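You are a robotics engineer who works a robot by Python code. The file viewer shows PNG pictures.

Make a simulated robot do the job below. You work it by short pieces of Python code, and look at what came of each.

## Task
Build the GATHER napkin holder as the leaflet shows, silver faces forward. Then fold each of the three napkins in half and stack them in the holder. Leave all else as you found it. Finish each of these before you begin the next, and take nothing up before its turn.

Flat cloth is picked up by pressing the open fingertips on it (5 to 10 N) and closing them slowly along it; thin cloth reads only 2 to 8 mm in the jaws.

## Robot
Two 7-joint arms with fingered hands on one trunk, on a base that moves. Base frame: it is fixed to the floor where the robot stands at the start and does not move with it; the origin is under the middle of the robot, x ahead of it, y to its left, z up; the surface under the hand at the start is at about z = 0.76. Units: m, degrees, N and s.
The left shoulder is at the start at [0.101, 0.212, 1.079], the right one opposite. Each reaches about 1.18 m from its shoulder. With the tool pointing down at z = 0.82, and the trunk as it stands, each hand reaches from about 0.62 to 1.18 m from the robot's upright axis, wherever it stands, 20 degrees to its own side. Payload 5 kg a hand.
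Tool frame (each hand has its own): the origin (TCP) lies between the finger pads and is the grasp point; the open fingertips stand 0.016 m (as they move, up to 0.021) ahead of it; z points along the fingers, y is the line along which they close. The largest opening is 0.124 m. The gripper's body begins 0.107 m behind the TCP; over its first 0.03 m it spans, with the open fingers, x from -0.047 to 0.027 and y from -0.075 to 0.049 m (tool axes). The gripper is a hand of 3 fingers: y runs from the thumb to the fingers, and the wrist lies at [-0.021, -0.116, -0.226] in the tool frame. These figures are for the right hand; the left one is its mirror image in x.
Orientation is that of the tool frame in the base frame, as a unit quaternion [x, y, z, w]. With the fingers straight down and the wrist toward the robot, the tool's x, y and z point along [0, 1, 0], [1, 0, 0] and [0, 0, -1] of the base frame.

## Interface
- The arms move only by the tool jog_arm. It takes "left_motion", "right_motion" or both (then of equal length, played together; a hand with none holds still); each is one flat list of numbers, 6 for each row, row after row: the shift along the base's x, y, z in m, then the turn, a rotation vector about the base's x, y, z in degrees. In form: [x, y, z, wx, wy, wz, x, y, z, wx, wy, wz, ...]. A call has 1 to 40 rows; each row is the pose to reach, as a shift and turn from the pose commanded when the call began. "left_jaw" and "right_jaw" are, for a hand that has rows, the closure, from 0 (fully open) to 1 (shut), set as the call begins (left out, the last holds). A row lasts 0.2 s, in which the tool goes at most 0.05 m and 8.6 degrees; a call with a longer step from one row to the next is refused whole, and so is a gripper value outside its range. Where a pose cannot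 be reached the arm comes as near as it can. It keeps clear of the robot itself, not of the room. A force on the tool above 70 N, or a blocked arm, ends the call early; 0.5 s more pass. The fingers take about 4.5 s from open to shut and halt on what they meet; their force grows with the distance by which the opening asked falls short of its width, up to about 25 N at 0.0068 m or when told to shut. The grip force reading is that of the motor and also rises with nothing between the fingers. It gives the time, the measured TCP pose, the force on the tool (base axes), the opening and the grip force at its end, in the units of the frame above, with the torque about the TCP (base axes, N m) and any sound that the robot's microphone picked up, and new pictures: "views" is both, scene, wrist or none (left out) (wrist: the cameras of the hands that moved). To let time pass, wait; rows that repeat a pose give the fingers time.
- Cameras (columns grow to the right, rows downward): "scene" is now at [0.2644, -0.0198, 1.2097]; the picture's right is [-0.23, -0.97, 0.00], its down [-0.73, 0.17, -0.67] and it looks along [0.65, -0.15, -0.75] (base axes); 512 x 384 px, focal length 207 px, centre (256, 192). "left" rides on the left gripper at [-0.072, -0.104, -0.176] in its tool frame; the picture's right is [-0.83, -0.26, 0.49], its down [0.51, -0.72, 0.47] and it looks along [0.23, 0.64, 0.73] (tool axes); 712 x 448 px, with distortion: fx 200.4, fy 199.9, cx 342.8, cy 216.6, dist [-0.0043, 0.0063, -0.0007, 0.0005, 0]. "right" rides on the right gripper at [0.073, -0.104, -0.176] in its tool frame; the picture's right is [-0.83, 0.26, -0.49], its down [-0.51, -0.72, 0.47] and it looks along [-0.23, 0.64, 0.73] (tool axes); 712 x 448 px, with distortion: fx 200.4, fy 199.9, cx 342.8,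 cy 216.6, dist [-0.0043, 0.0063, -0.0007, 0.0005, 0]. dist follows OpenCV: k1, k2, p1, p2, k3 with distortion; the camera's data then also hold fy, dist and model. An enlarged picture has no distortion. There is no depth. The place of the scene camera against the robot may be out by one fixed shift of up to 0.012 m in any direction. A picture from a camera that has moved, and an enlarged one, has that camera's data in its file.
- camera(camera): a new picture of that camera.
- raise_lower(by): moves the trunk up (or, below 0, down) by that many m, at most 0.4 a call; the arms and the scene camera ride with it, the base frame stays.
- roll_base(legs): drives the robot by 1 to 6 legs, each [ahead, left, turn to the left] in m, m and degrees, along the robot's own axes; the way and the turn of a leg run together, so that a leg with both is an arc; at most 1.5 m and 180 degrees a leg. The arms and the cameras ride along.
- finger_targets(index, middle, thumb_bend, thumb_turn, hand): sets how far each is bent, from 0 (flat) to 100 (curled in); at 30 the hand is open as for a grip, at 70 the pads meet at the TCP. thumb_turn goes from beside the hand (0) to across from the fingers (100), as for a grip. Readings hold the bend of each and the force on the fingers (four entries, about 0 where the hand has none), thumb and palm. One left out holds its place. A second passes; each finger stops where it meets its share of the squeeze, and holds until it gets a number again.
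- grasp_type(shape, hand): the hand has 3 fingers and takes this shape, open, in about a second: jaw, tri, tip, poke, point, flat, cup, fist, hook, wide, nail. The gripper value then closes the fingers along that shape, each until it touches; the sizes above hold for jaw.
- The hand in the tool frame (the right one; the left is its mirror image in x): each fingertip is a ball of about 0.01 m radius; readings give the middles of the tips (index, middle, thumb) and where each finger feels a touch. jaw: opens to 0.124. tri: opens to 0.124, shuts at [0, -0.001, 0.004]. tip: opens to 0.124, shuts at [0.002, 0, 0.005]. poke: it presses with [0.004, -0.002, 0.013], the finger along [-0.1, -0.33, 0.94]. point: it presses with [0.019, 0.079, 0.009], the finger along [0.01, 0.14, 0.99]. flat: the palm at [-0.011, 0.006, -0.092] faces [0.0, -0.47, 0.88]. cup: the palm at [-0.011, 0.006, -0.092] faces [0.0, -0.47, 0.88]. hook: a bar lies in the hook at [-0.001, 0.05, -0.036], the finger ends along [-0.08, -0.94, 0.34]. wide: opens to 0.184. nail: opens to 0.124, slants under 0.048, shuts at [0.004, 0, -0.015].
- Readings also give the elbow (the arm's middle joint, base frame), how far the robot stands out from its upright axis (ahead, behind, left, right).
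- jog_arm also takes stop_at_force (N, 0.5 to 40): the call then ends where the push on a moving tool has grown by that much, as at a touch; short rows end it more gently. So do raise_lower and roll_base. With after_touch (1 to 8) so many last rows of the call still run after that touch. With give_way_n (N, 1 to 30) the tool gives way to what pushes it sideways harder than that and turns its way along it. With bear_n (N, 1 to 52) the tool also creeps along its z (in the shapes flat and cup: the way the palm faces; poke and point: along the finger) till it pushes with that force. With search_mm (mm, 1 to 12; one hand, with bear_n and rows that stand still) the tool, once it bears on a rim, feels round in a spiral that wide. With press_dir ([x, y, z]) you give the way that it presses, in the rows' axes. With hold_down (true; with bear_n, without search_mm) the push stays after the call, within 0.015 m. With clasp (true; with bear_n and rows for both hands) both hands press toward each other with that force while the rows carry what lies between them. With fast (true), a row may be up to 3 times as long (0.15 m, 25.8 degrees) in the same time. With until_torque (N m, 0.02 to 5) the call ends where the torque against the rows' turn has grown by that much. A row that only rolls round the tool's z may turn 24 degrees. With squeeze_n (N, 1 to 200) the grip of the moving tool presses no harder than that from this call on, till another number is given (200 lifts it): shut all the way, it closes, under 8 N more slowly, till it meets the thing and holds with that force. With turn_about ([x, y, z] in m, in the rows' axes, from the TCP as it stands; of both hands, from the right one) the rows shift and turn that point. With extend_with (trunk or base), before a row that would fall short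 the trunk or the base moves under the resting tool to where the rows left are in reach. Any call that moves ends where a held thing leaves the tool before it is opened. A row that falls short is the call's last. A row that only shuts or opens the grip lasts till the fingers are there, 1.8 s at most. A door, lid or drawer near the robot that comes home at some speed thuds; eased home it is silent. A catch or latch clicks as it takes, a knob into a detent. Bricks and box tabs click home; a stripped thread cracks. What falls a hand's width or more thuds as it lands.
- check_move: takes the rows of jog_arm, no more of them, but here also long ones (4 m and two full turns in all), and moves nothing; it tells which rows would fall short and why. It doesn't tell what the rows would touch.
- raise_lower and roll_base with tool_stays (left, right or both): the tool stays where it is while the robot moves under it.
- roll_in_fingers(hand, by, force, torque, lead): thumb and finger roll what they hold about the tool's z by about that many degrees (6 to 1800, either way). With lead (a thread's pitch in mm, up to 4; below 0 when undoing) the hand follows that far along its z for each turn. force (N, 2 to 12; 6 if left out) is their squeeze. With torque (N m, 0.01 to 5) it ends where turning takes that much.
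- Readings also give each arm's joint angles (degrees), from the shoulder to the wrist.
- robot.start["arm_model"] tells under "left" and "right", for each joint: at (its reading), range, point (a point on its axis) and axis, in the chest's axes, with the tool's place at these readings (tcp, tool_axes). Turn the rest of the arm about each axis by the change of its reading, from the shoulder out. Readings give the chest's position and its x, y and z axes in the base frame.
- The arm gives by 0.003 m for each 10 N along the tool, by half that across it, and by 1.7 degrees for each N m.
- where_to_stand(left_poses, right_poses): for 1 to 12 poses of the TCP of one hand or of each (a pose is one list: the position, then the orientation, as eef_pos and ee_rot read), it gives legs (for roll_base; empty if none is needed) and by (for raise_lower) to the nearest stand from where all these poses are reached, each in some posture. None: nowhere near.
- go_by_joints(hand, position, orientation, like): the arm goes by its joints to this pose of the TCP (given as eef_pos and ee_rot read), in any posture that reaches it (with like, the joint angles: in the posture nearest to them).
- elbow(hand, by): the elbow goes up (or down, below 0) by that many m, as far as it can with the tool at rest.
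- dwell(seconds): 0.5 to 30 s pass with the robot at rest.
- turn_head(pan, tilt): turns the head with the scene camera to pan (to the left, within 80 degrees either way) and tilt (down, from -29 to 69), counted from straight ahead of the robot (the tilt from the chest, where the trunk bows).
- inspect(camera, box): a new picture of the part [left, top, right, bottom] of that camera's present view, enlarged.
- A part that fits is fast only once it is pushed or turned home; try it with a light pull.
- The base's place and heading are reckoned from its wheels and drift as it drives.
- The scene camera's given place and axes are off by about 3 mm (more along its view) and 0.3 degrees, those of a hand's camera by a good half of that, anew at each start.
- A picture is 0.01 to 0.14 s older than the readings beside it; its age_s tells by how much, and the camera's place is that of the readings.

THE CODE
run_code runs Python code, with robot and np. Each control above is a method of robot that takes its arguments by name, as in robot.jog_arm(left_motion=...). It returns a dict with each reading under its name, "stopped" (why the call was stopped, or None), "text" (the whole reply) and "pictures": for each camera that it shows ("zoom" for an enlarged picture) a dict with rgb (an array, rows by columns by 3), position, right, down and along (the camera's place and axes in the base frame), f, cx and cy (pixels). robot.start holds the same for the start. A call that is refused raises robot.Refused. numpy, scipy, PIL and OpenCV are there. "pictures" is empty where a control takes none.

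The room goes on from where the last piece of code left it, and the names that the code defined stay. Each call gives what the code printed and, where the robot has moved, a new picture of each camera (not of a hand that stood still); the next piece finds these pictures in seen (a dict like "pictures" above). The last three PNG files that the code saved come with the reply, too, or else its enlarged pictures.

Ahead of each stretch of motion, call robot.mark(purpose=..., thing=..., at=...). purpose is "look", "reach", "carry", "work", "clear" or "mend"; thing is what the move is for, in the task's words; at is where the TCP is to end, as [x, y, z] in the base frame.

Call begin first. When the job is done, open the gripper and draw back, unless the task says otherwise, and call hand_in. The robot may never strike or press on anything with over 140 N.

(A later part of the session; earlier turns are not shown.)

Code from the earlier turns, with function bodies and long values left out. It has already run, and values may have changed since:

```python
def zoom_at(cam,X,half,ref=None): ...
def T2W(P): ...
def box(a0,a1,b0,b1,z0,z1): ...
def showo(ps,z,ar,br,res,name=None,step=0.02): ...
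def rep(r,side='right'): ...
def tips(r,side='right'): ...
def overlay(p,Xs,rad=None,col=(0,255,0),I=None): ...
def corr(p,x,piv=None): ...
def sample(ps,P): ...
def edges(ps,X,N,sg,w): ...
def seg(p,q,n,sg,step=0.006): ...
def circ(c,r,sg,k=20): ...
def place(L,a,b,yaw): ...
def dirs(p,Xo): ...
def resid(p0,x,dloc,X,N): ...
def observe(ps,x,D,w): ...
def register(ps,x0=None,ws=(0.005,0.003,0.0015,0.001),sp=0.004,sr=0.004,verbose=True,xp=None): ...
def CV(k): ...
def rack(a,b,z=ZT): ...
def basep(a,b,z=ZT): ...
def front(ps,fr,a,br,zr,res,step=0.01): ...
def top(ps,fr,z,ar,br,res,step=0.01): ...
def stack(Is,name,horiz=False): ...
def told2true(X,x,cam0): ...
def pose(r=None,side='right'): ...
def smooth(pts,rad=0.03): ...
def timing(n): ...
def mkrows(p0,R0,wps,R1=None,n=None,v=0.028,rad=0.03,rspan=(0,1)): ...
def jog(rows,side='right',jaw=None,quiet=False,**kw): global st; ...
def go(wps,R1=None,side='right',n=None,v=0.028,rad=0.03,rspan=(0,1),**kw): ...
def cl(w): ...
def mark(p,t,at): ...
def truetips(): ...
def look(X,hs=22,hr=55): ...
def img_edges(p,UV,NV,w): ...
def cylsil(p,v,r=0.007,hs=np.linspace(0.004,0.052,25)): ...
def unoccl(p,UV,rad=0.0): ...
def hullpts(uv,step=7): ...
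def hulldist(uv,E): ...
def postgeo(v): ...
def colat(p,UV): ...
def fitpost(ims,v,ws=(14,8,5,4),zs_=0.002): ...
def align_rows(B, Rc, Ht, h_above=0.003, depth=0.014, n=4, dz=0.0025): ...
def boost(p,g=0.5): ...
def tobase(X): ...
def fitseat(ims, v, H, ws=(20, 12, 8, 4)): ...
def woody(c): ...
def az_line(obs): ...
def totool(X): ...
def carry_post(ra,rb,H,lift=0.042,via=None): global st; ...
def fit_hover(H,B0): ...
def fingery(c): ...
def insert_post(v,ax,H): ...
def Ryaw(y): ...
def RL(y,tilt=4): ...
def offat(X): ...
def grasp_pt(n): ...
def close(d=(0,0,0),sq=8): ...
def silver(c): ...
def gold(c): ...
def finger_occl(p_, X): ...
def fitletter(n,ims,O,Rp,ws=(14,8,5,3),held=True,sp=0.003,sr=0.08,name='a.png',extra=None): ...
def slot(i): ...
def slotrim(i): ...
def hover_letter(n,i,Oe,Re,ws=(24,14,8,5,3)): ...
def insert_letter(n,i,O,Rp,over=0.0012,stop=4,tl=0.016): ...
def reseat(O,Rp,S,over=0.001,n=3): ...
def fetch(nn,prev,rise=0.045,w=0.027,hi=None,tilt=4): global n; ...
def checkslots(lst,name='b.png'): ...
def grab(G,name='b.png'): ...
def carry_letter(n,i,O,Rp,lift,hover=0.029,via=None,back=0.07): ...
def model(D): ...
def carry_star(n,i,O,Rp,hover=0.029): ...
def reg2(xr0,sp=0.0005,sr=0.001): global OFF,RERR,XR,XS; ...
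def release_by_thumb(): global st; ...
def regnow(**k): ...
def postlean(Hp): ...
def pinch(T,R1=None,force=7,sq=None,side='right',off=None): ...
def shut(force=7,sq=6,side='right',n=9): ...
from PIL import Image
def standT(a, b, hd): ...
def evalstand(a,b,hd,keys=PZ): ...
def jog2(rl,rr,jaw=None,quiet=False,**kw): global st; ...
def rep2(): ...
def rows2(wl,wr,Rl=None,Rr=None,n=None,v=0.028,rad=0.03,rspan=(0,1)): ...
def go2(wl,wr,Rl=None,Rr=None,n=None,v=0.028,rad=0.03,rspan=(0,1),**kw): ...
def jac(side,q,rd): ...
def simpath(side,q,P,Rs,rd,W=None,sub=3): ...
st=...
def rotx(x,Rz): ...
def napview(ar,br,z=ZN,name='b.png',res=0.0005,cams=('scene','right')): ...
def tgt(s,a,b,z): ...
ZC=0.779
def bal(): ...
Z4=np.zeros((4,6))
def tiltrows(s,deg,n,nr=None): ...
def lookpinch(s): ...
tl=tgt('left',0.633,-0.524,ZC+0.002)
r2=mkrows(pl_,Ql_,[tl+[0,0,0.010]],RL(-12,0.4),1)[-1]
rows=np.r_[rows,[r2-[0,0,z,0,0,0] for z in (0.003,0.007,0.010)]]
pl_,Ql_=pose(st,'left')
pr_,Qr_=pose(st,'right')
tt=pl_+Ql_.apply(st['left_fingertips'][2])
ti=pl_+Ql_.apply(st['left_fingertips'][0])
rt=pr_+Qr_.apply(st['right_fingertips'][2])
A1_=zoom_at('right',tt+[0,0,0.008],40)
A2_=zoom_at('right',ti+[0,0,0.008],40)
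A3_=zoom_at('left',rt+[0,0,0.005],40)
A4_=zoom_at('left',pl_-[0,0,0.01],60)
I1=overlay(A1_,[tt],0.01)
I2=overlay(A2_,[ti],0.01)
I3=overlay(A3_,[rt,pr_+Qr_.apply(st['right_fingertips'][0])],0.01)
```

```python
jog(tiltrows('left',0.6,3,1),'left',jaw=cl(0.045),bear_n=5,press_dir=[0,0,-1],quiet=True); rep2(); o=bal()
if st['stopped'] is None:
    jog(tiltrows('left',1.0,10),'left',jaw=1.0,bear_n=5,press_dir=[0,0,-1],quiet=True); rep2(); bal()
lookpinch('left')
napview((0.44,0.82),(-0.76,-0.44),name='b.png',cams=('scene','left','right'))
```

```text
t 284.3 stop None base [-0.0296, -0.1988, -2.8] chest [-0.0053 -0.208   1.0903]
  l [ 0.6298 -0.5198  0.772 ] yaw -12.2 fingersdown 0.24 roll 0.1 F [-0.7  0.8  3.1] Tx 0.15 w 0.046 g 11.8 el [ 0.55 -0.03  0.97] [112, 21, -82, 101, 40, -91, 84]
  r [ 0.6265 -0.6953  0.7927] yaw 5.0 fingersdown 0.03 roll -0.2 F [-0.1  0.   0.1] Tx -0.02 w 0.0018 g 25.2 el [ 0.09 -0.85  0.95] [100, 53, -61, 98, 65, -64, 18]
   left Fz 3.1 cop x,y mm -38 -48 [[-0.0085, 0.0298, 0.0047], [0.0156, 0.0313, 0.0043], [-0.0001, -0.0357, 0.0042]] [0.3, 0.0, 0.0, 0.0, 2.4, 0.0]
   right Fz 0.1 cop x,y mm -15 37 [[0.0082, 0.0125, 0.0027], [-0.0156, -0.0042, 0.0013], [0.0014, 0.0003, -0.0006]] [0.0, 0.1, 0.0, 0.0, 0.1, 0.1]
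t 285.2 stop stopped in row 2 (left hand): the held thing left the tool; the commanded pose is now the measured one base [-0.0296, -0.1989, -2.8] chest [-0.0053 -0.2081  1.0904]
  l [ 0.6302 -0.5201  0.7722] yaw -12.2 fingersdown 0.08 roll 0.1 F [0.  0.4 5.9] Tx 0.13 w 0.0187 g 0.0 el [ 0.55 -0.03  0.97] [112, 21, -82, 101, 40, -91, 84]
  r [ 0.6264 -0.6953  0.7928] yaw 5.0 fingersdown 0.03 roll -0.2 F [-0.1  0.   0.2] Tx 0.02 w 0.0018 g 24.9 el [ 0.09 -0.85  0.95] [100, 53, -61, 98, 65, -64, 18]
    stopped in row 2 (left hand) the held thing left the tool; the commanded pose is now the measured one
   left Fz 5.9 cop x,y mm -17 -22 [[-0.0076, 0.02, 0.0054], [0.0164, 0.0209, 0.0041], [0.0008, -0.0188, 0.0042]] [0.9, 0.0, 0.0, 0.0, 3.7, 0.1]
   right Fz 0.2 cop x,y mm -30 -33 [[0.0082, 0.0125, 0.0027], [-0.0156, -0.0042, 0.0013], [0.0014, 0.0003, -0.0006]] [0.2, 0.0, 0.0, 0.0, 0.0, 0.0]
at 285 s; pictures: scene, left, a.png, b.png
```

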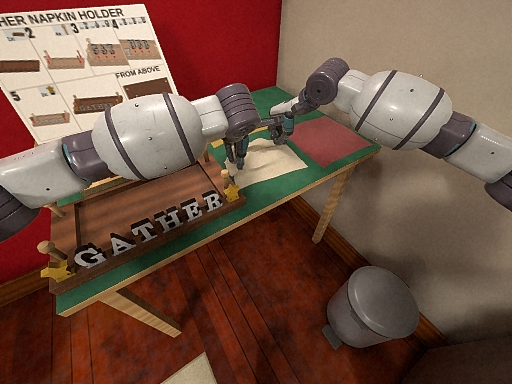

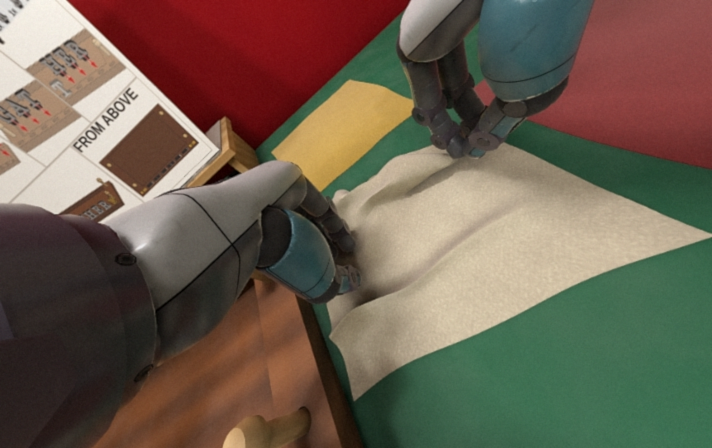

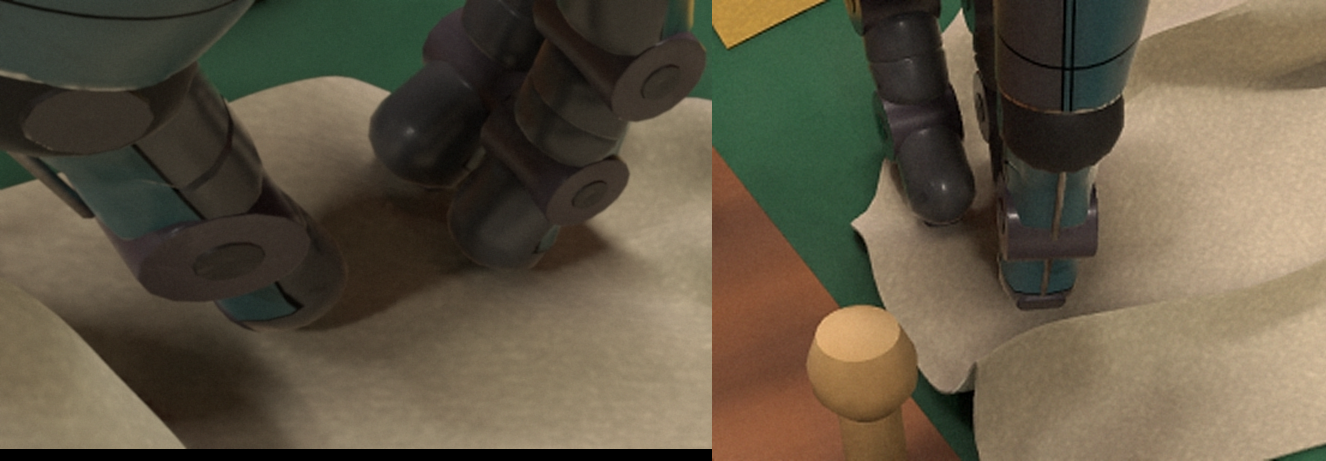

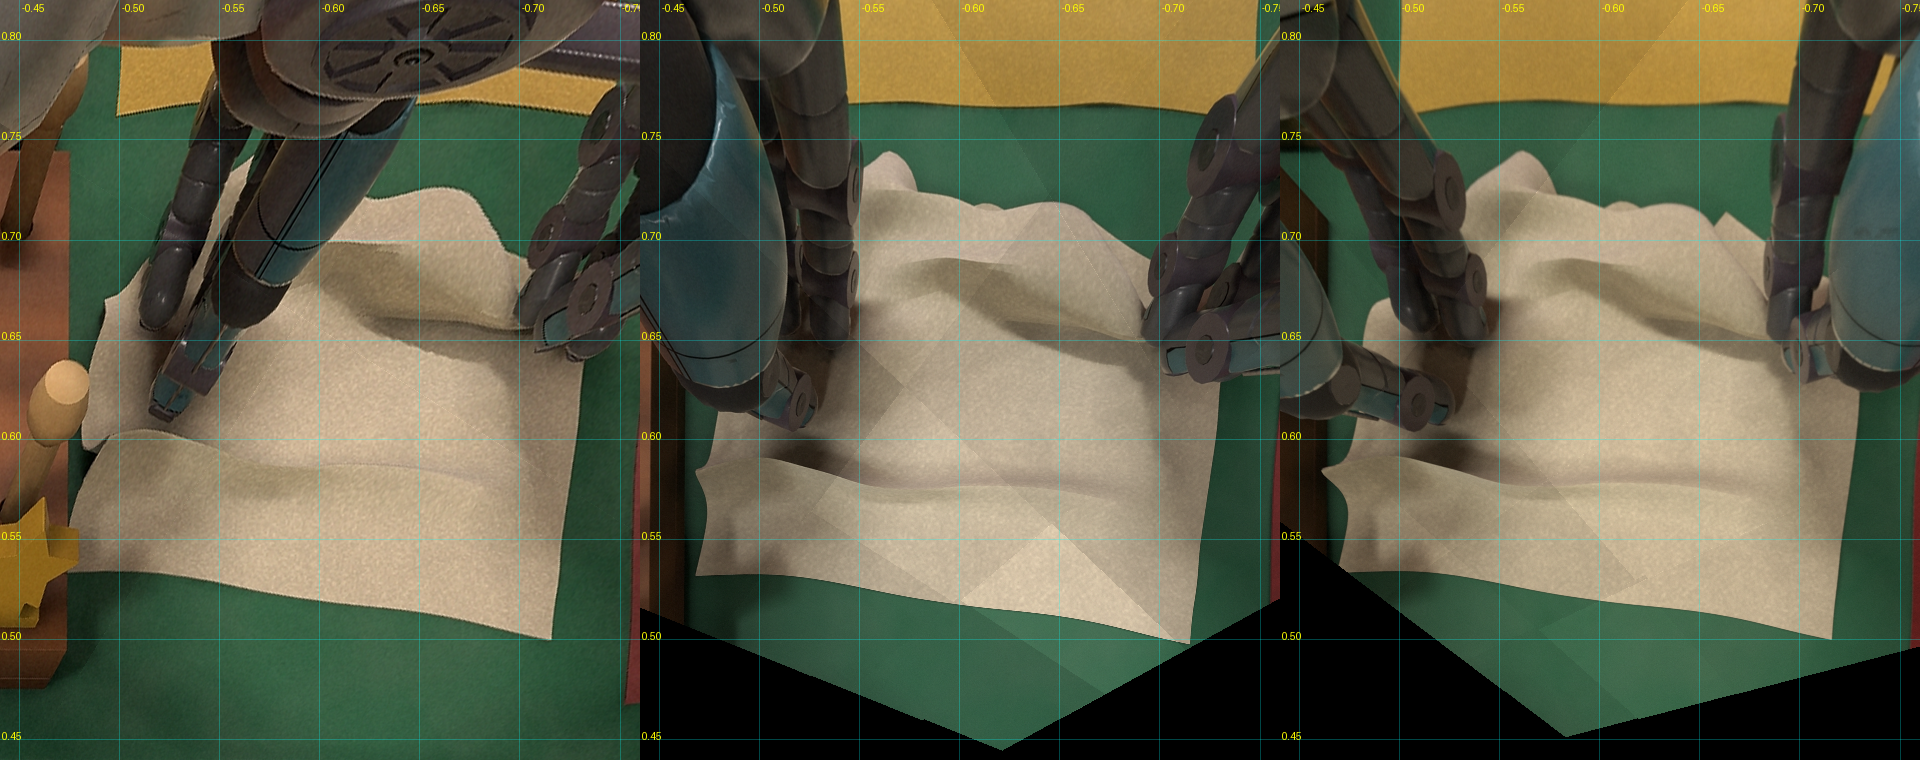

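```python
tl=tgt('left',0.624,-0.522,ZC+0.002)
pl_,Ql_=pose(st,'left')
mark('mend','cream napkin',tl)
R_=RL(-8,0.3)
rows=np.r_[mkrows(pl_,Ql_,[pl_+[0,0,0.034]],None,4)]
r2=mkrows(pl_,Ql_,[tl+[0,0,0.030]],R_,1)[-1]
rows=np.r_[rows,[rows[-1]+(r2-rows[-1])*u for u in np.linspace(0,1,12)[1:]]]
jog(rows,'left',jaw=cl(0.104),quiet=True); rep2()
napview((0.44,0.82),(-0.76,-0.44),name='b.png',cams=('scene','left','right'))
lookpinch('left')
```

```text
t 288.6 stop None base [-0.0296, -0.1989, -2.8] chest [-0.0048 -0.2084  1.09  ]
  l [ 0.6215 -0.5178  0.8012] yaw -8.2 fingersdown -0.07 roll -0.1 F [0.2 0.7 0.1] Tx 0.04 w 0.103 g 0.0 el [ 0.55 -0.04  0.98] [114, 20, -81, 102, 42, -96, 87]
  r [ 0.6268 -0.6956  0.7922] yaw 5.0 fingersdown 0.03 roll -0.2 F [-0.2 -0.2  0.2] Tx 0.01 w 0.0018 g 24.6 el [ 0.09 -0.85  0.95] [100, 53, -61, 98, 65, -64, 18]
at 289 s; pictures: scene, left, b.png, a.png
```

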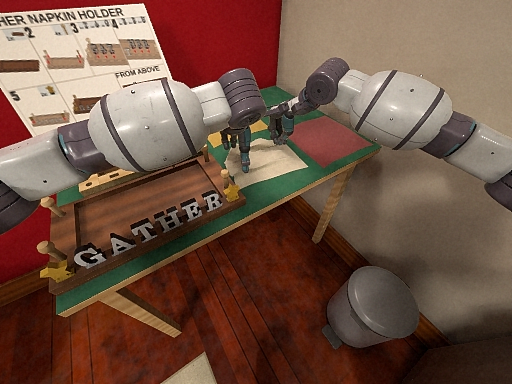

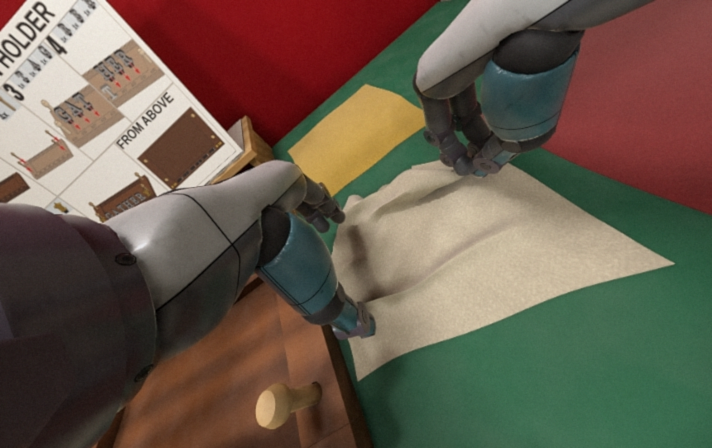

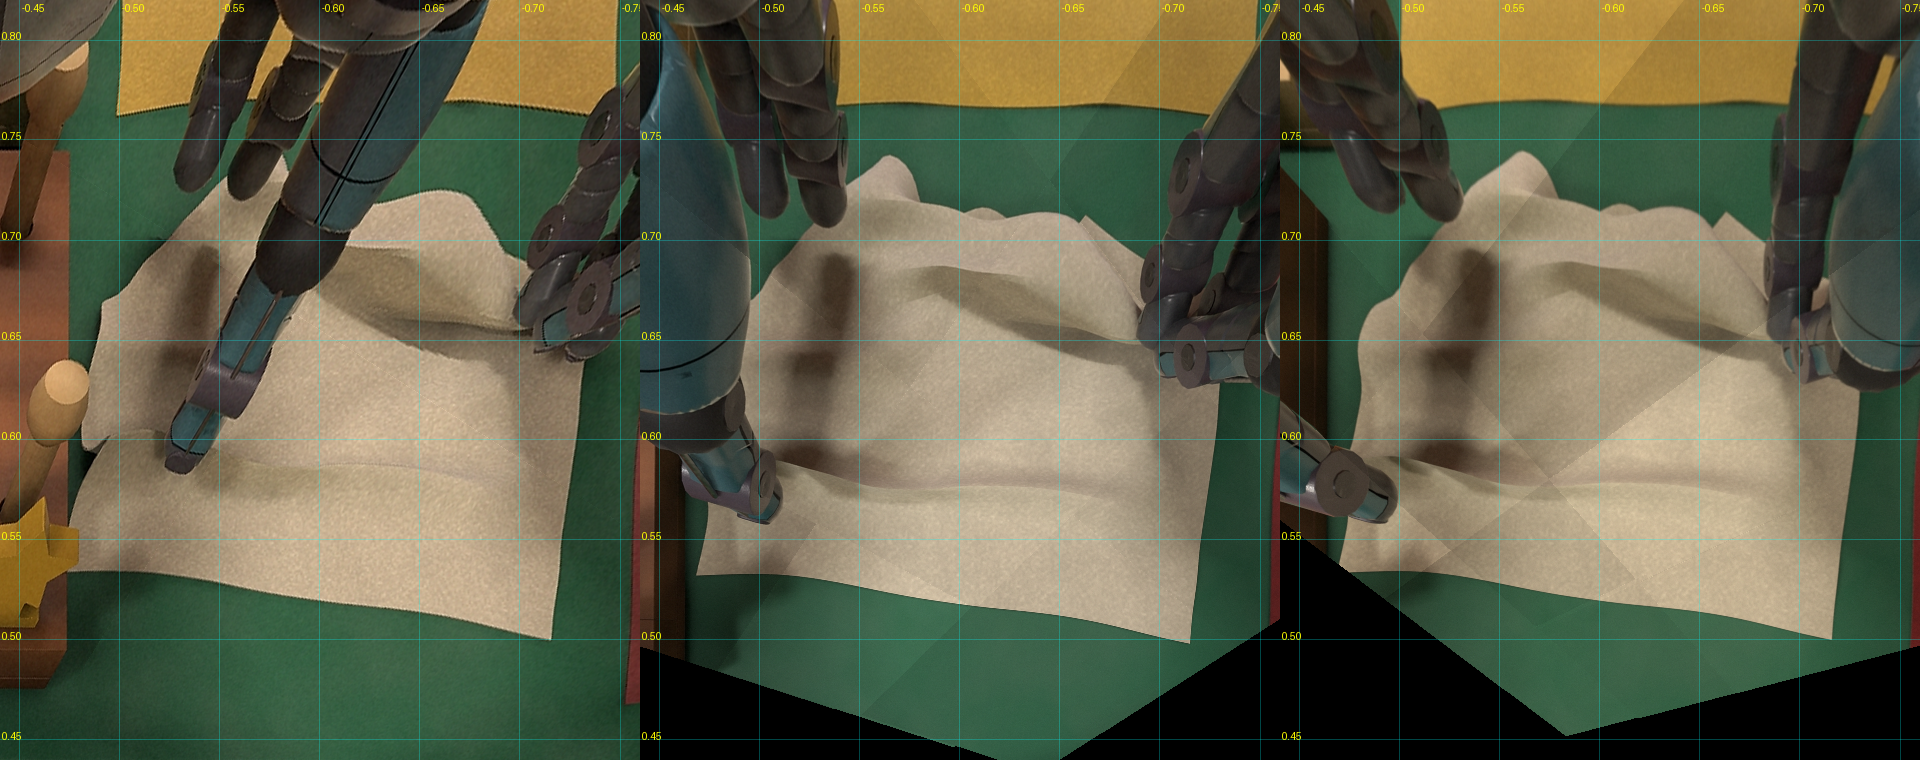

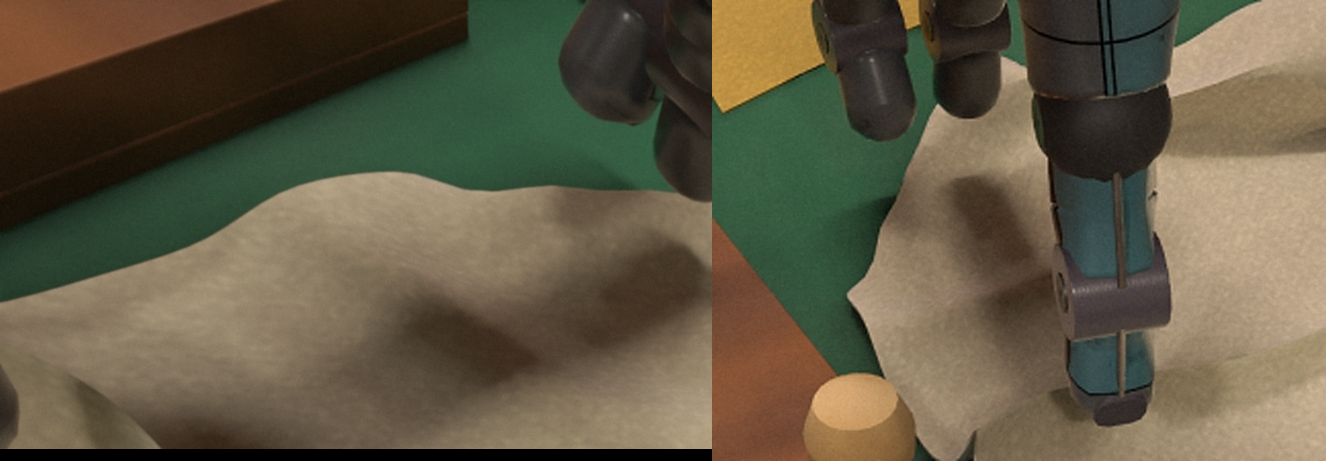

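```python
tl=tgt('left',0.619,-0.527,ZC+0.001)
mark('work','cream napkin',tl)
go([tl],RL(-8,0.3),side='left',n=4,quiet=True)
jog(Z4,'left',bear_n=4,press_dir=[0,0,-1],quiet=True); rep2(); o=bal()
if st['stopped'] is None and abs(o['left'][2])<0.05:
    jog(np.zeros((6,6)),'left',jaw=cl(0.07),bear_n=4,press_dir=[0,0,-1],quiet=True); rep2(); bal()
napview((0.44,0.82),(-0.76,-0.44),name='b.png',cams=('scene','left','right'))
lookpinch('left')
```

```text
t 290.8 stop None base [-0.0296, -0.1989, -2.8] chest [-0.005  -0.2083  1.0901]
  l [ 0.6162 -0.5216  0.7718] yaw -7.7 fingersdown -0.60 roll 0.4 F [0.5 0.5 3.3] Tx -0.16 w 0.1027 g 0.1 el [ 0.55 -0.05  0.96] [111, 19, -82, 102, 39, -96, 88]
  r [ 0.6267 -0.6954  0.7923] yaw 5.0 fingersdown 0.03 roll -0.2 F [-0.1 -0.2  0.2] Tx 0.01 w 0.0018 g 25.2 el [ 0.09 -0.85  0.95] [100, 53, -61, 98, 65, -64, 18]
   left Fz 3.3 cop x,y mm -23 49 [[-0.0087, 0.0618, 0.0051], [0.0164, 0.0618, 0.0038], [0.0003, -0.0633, 0.002]] [0.1, 0.0, 0.0, 0.0, 0.0, 0.0]
   right Fz 0.2 cop x,y mm 33 -30 [[0.0082, 0.0125, 0.0027], [-0.0156, -0.0042, 0.0013], [0.0014, 0.0003, -0.0006]] [0.0, 0.0, 0.0, 0.1, 0.1, 0.0]
t 293.3 stop None base [-0.0296, -0.1989, -2.8] chest [-0.005  -0.2083  1.09  ]
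  l [ 0.6165 -0.522   0.7722] yaw -7.7 fingersdown -0.35 roll 0.3 F [ 2.  -0.1  4.3] Tx 0.07 w 0.0367 g 1.0 el [ 0.55 -0.05  0.96] [111, 19, -82, 101, 39, -96, 88]
  r [ 0.6267 -0.6954  0.7923] yaw 5.0 fingersdown 0.03 roll -0.2 F [-0.  -0.1  0.2] Tx 0.02 w 0.0018 g 25.5 el [ 0.09 -0.85  0.95] [100, 53, -61, 98, 65, -64, 18]
   left Fz 4.3 cop x,y mm -37 -17 [[-0.0093, 0.0252, 0.0046], [0.0156, 0.031, 0.0051], [-0.0016, -0.0249, 0.0027]] [0.1, 0.0, 0.0, 0.0, 0.3, 0.1]
   right Fz 0.2 cop x,y mm -4 -45 [[0.0082, 0.0125, 0.0027], [-0.0156, -0.0042, 0.0013], [0.0014, 0.0003, -0.0006]] [0.1, 0.0, 0.0, 0.1, 0.0, 0.0]
at 293 s; pictures: scene, left, b.png, a.png
```

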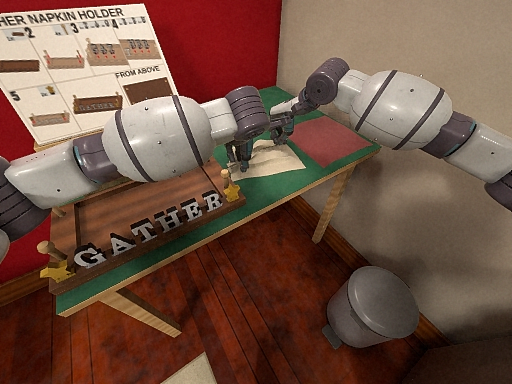

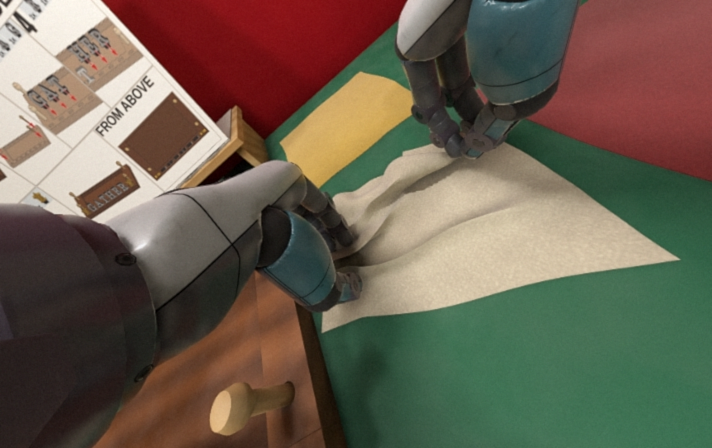

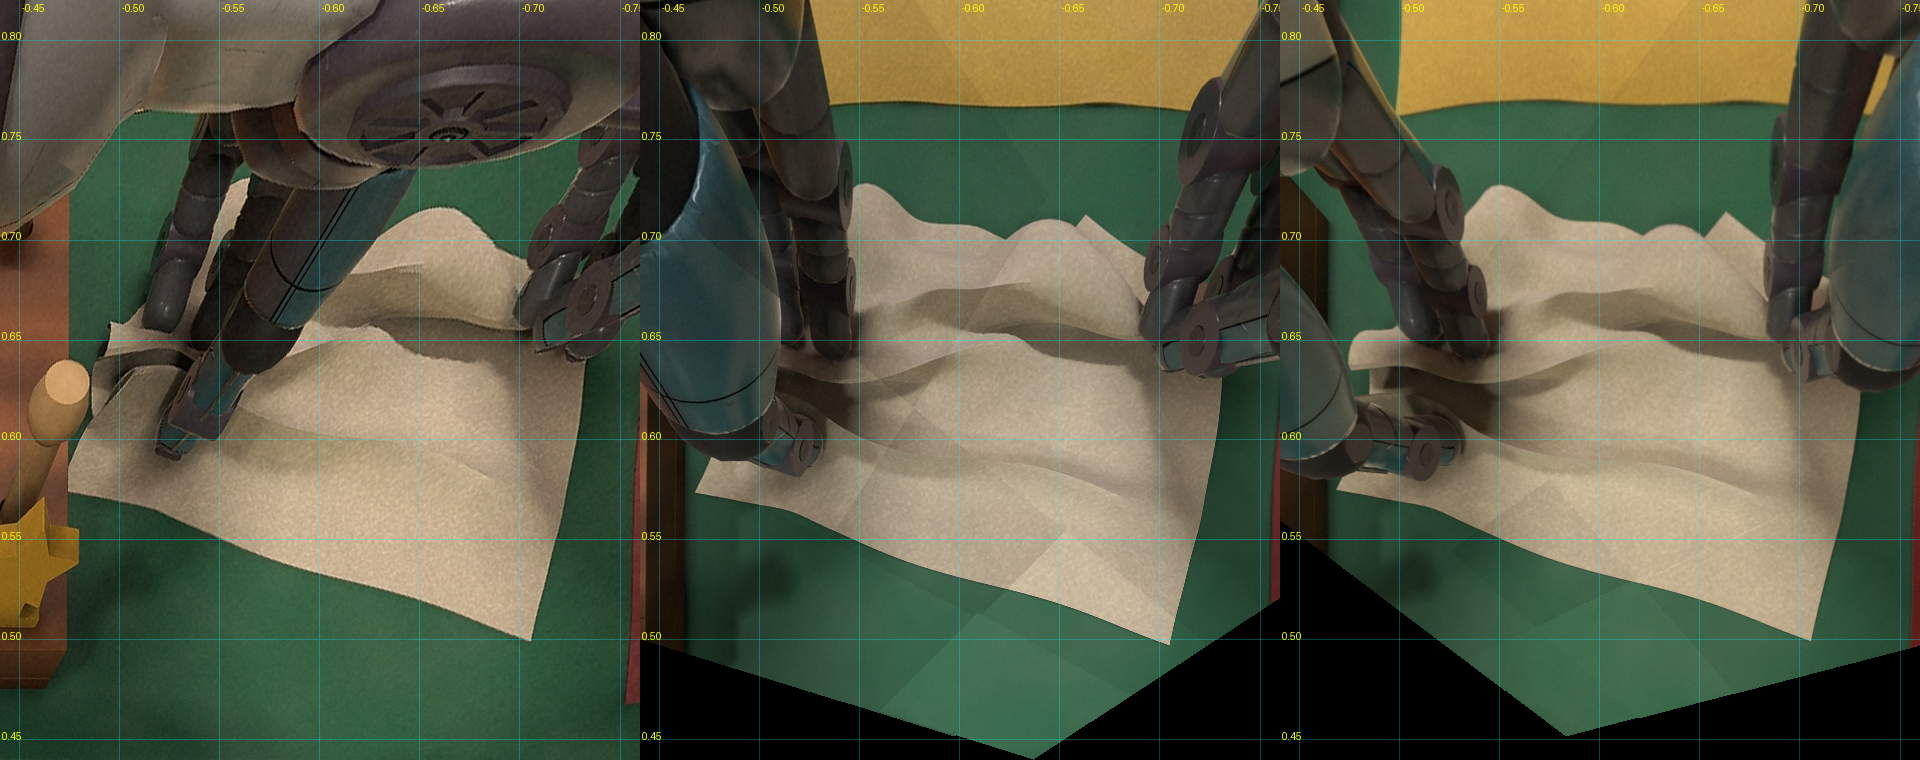

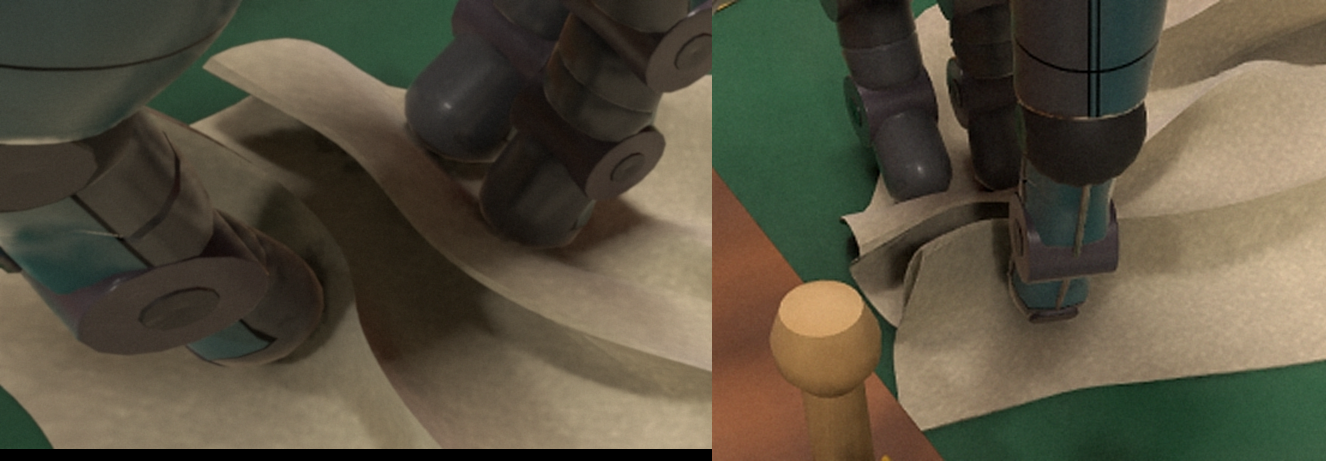

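```python
pl_,Ql_=pose(st,'left'); ydir=Ql_.as_matrix()[:,1].copy(); ydir[2]=0
n=12; u=np.minimum(np.arange(1,n+1)/10,1)
rows=np.c_[np.outer(-0.029*u,ydir),np.outer(-0.5*u,Ql_.as_matrix()[:,0])]
mark('mend','cream napkin',pl_-0.029*ydir)
jog(rows,'left',jaw=cl(0.094),bear_n=3.5,press_dir=[0,0,-1],quiet=True); rep2(); bal()
napview((0.44,0.82),(-0.76,-0.44),name='b.png',cams=('scene','left','right'))
lookpinch('left')
```

```text
t 295.9 stop None base [-0.0296, -0.1989, -2.8] chest [-0.0049 -0.2083  1.09  ]
  l [ 0.588  -0.5178  0.7728] yaw -7.6 fingersdown -0.75 roll 0.2 F [ 2.  -0.1  3.3] Tx 0.16 w 0.0785 g 0.6 el [ 0.54 -0.05  0.96] [110, 19, -82, 105, 38, -99, 91]
  r [ 0.6267 -0.6954  0.7924] yaw 5.0 fingersdown 0.03 roll -0.2 F [-0.2 -0.3  0.2] Tx -0.02 w 0.0018 g 25.2 el [ 0.09 -0.85  0.95] [100, 53, -61, 98, 65, -64, 18]
   left Fz 3.3 cop x,y mm -35 -48 [[-0.0095, 0.0481, 0.0053], [0.0162, 0.0488, 0.0047], [-0.0006, -0.0488, 0.0041]] [0.1, 0.0, 0.0, 0.0, 0.0, 0.0]
   right Fz 0.2 cop x,y mm 30 33 [[0.0082, 0.0125, 0.0027], [-0.0156, -0.0042, 0.0013], [0.0014, 0.0003, -0.0006]] [0.0, 0.0, 0.0, 0.0, 0.0, 0.0]
at 296 s; pictures: scene, left, b.png, a.png
```

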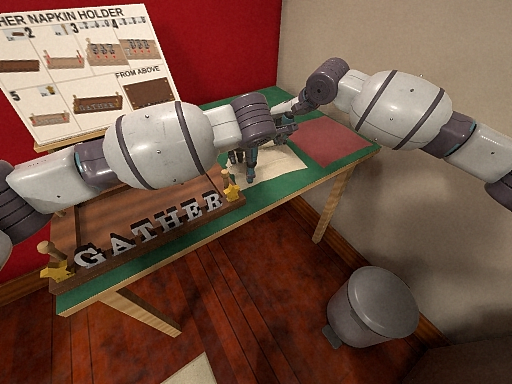

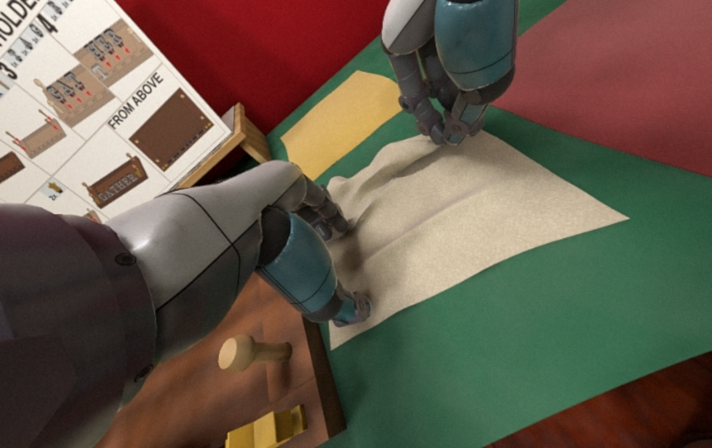

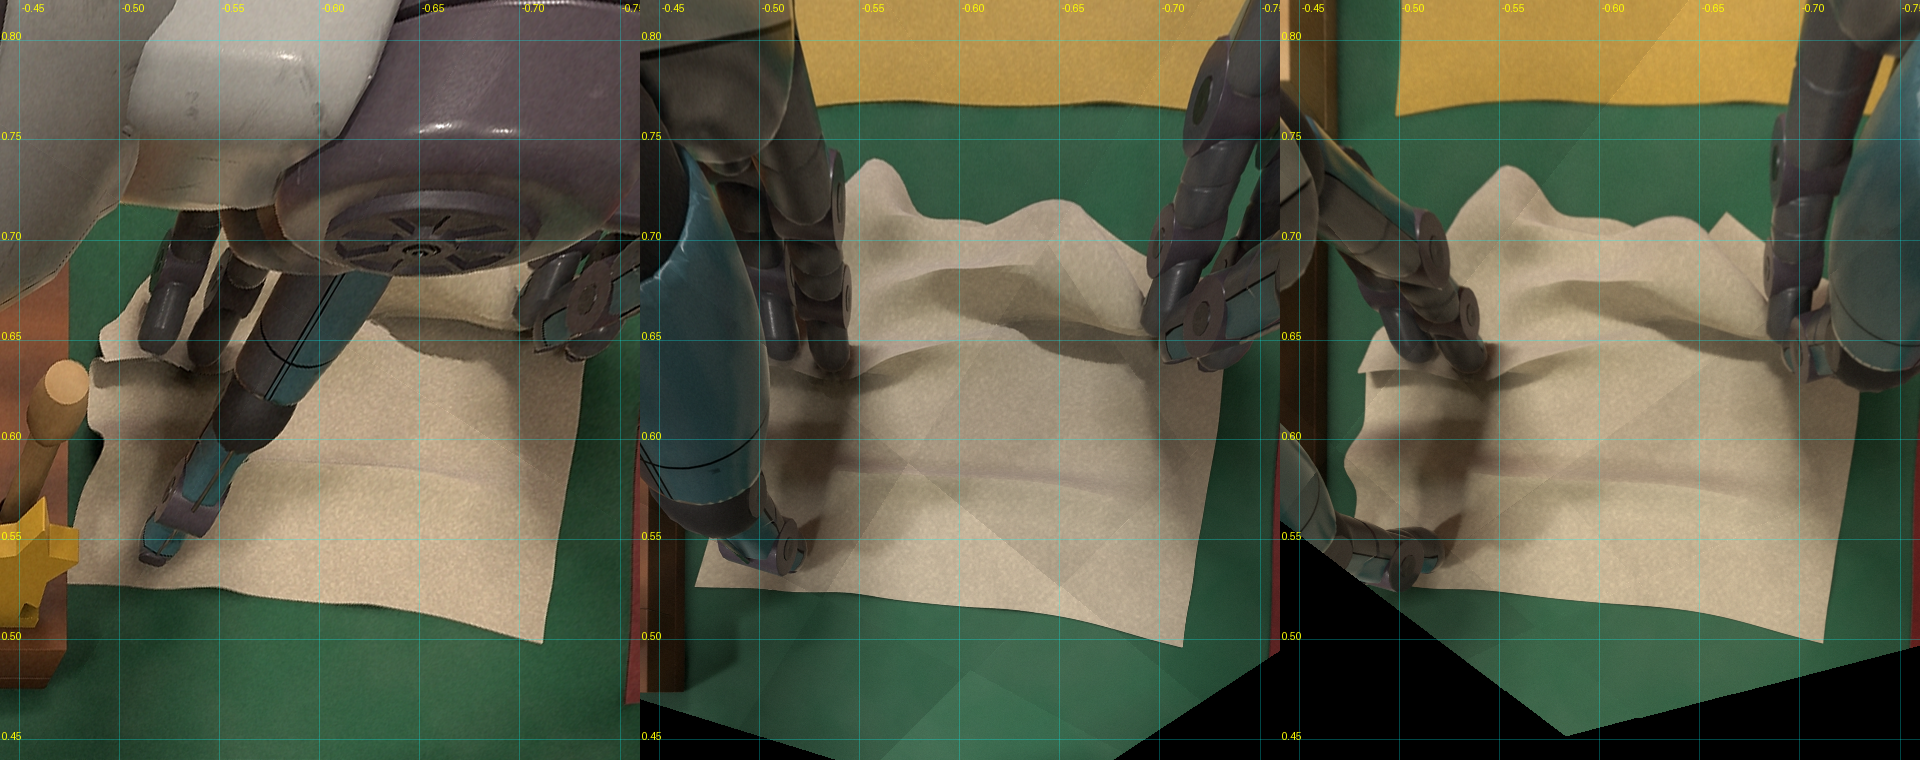

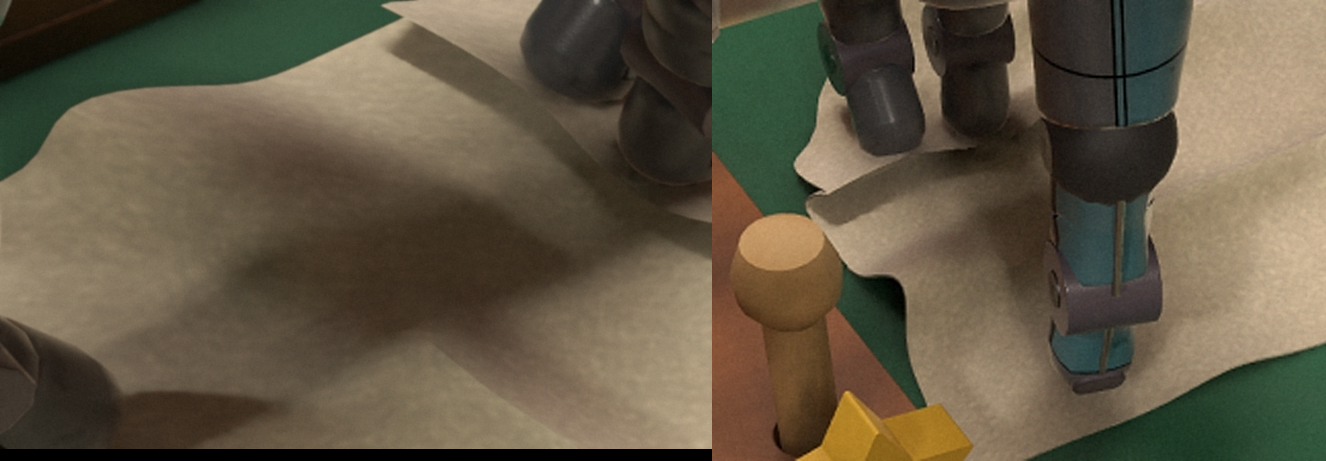

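```python
pl_,Ql_=pose(st,'left')
tl=tgt('left',0.630,-0.520,ZC+0.001)
mark('reach','cream napkin',tl)
go([pl_+[0,0,0.026],tl+[0,0,0.028],tl],RL(-10,0.0),side='left',n=12,rad=0.012,jaw=cl(0.046),quiet=True); rep2()
mark('work','cream napkin',tl)
if st['stopped'] is None:
    jog(Z4[:3],'left',bear_n=3.5,press_dir=[0,0,-1],quiet=True); rep2(); o=bal()
lookpinch('left')
```

```text
t 296.8 stop stopped in row 4 (left hand): the held thing left the tool; the commanded pose is now the measured one base [-0.0296, -0.1989, -2.8] chest [-0.0049 -0.2083  1.0901]
  l [ 0.5874 -0.5181  0.787 ] yaw -8.2 fingersdown -0.75 roll 0.2 F [0.3 0.6 0.3] Tx 0.07 w 0.0455 g 0.0 el [ 0.55 -0.05  0.96] [111, 19, -81, 106, 39, -100, 90]
  r [ 0.6268 -0.6955  0.7924] yaw 5.0 fingersdown 0.03 roll -0.2 F [-0.1 -0.1  0.4] Tx 0.01 w 0.0018 g 25.4 el [ 0.09 -0.85  0.95] [100, 53, -61, 98, 65, -64, 18]
    stopped in row 4 (left hand) the held thing left the tool; the commanded pose is now the measured one
at 297 s; pictures: scene, left, a.png
```

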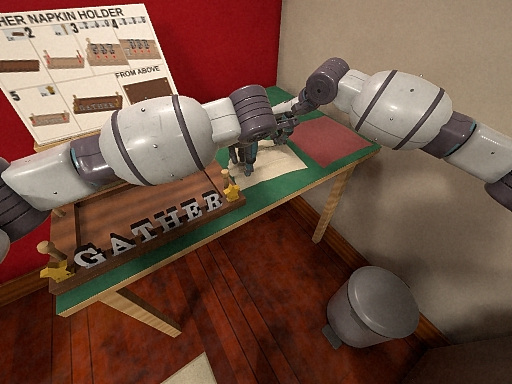

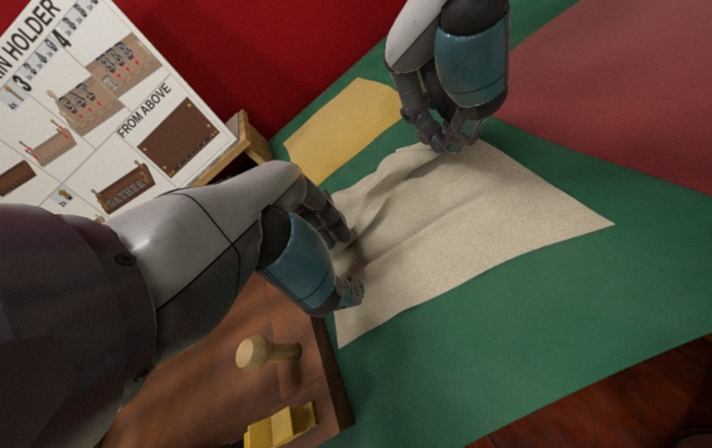

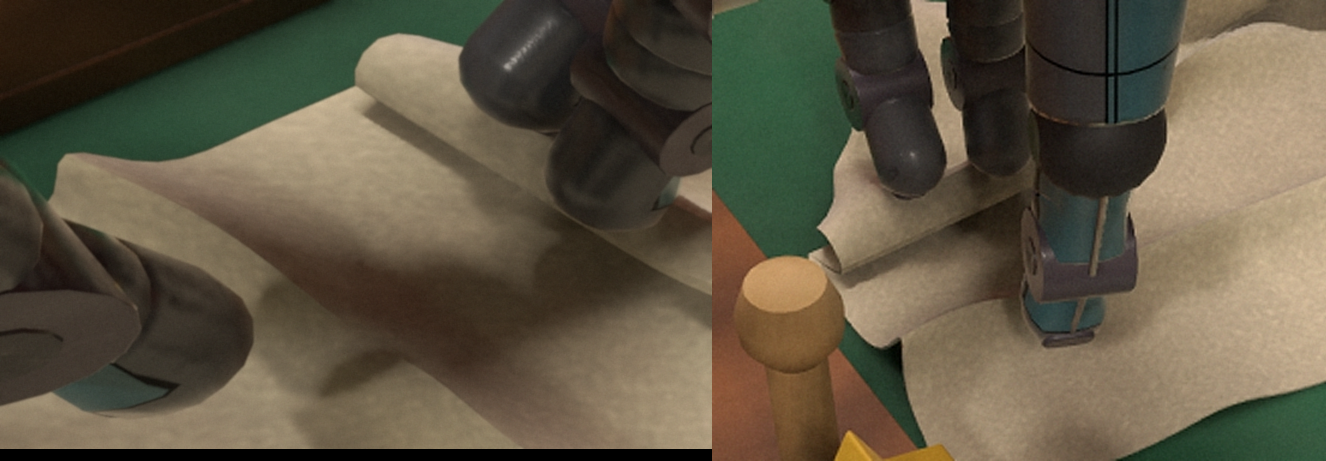

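```python
pl_,Ql_=pose(st,'left')
tl=tgt('left',0.626,-0.520,ZC+0.001)
mark('reach','cream napkin',tl)
go([pl_+[0,0,0.016],tl+[0,0,0.030],tl],RL(-10,0.0),side='left',n=9,rad=0.012,jaw=cl(0.052),quiet=True); rep2()
mark('work','cream napkin',tl)
if st['stopped'] is None:
    jog(Z4[:3],'left',bear_n=3.5,press_dir=[0,0,-1],quiet=True); rep2(); o=bal()
lookpinch('left')
napview((0.44,0.82),(-0.76,-0.44),name='b.png',cams=('scene','left','right'))
```

```text
t 299.1 stop None base [-0.0296, -0.1988, -2.8] chest [-0.0048 -0.2083  1.0903]
  l [ 0.6229 -0.5161  0.7729] yaw -10.0 fingersdown 0.16 roll 0.0 F [0.4 0.7 0.9] Tx 0.04 w 0.0508 g 0.1 el [ 0.54 -0.04  0.96] [110, 20, -80, 102, 39, -94, 85]
  r [ 0.6268 -0.6955  0.7922] yaw 5.0 fingersdown 0.03 roll -0.2 F [-0.1 -0.1  0.2] Tx 0.0 w 0.0018 g 25.2 el [ 0.09 -0.85  0.95] [100, 53, -61, 98, 65, -64, 18]
t 300.2 stop None base [-0.0296, -0.1989, -2.8] chest [-0.0051 -0.2082  1.0903]
  l [ 0.6228 -0.5159  0.7723] yaw -10.0 fingersdown -0.08 roll -0.1 F [-0.3  0.6  3.2] Tx -0.1 w 0.052 g 0.0 el [ 0.54 -0.03  0.96] [110, 21, -81, 102, 39, -94, 85]
  r [ 0.6267 -0.6954  0.7923] yaw 5.0 fingersdown 0.03 roll -0.2 F [-0.2 -0.   0.2] Tx -0.01 w 0.0018 g 24.6 el [ 0.09 -0.85  0.95] [100, 53, -61, 98, 65, -64, 18]
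   left Fz 3.2 cop x,y mm -26 32 [[-0.0074, 0.0341, 0.0047], [0.0156, 0.0361, 0.0047], [-0.0005, -0.0368, 0.004]] [0.0, 0.0, 0.0, 0.1, 0.1, 0.1]
   right Fz 0.2 cop x,y mm -7 19 [[0.0082, 0.0125, 0.0027], [-0.0156, -0.0042, 0.0013], [0.0014, 0.0003, -0.0006]] [0.0, 0.0, 0.1, 0.0, 0.1, 0.1]
at 300 s; pictures: scene, left, a.png, b.png
```

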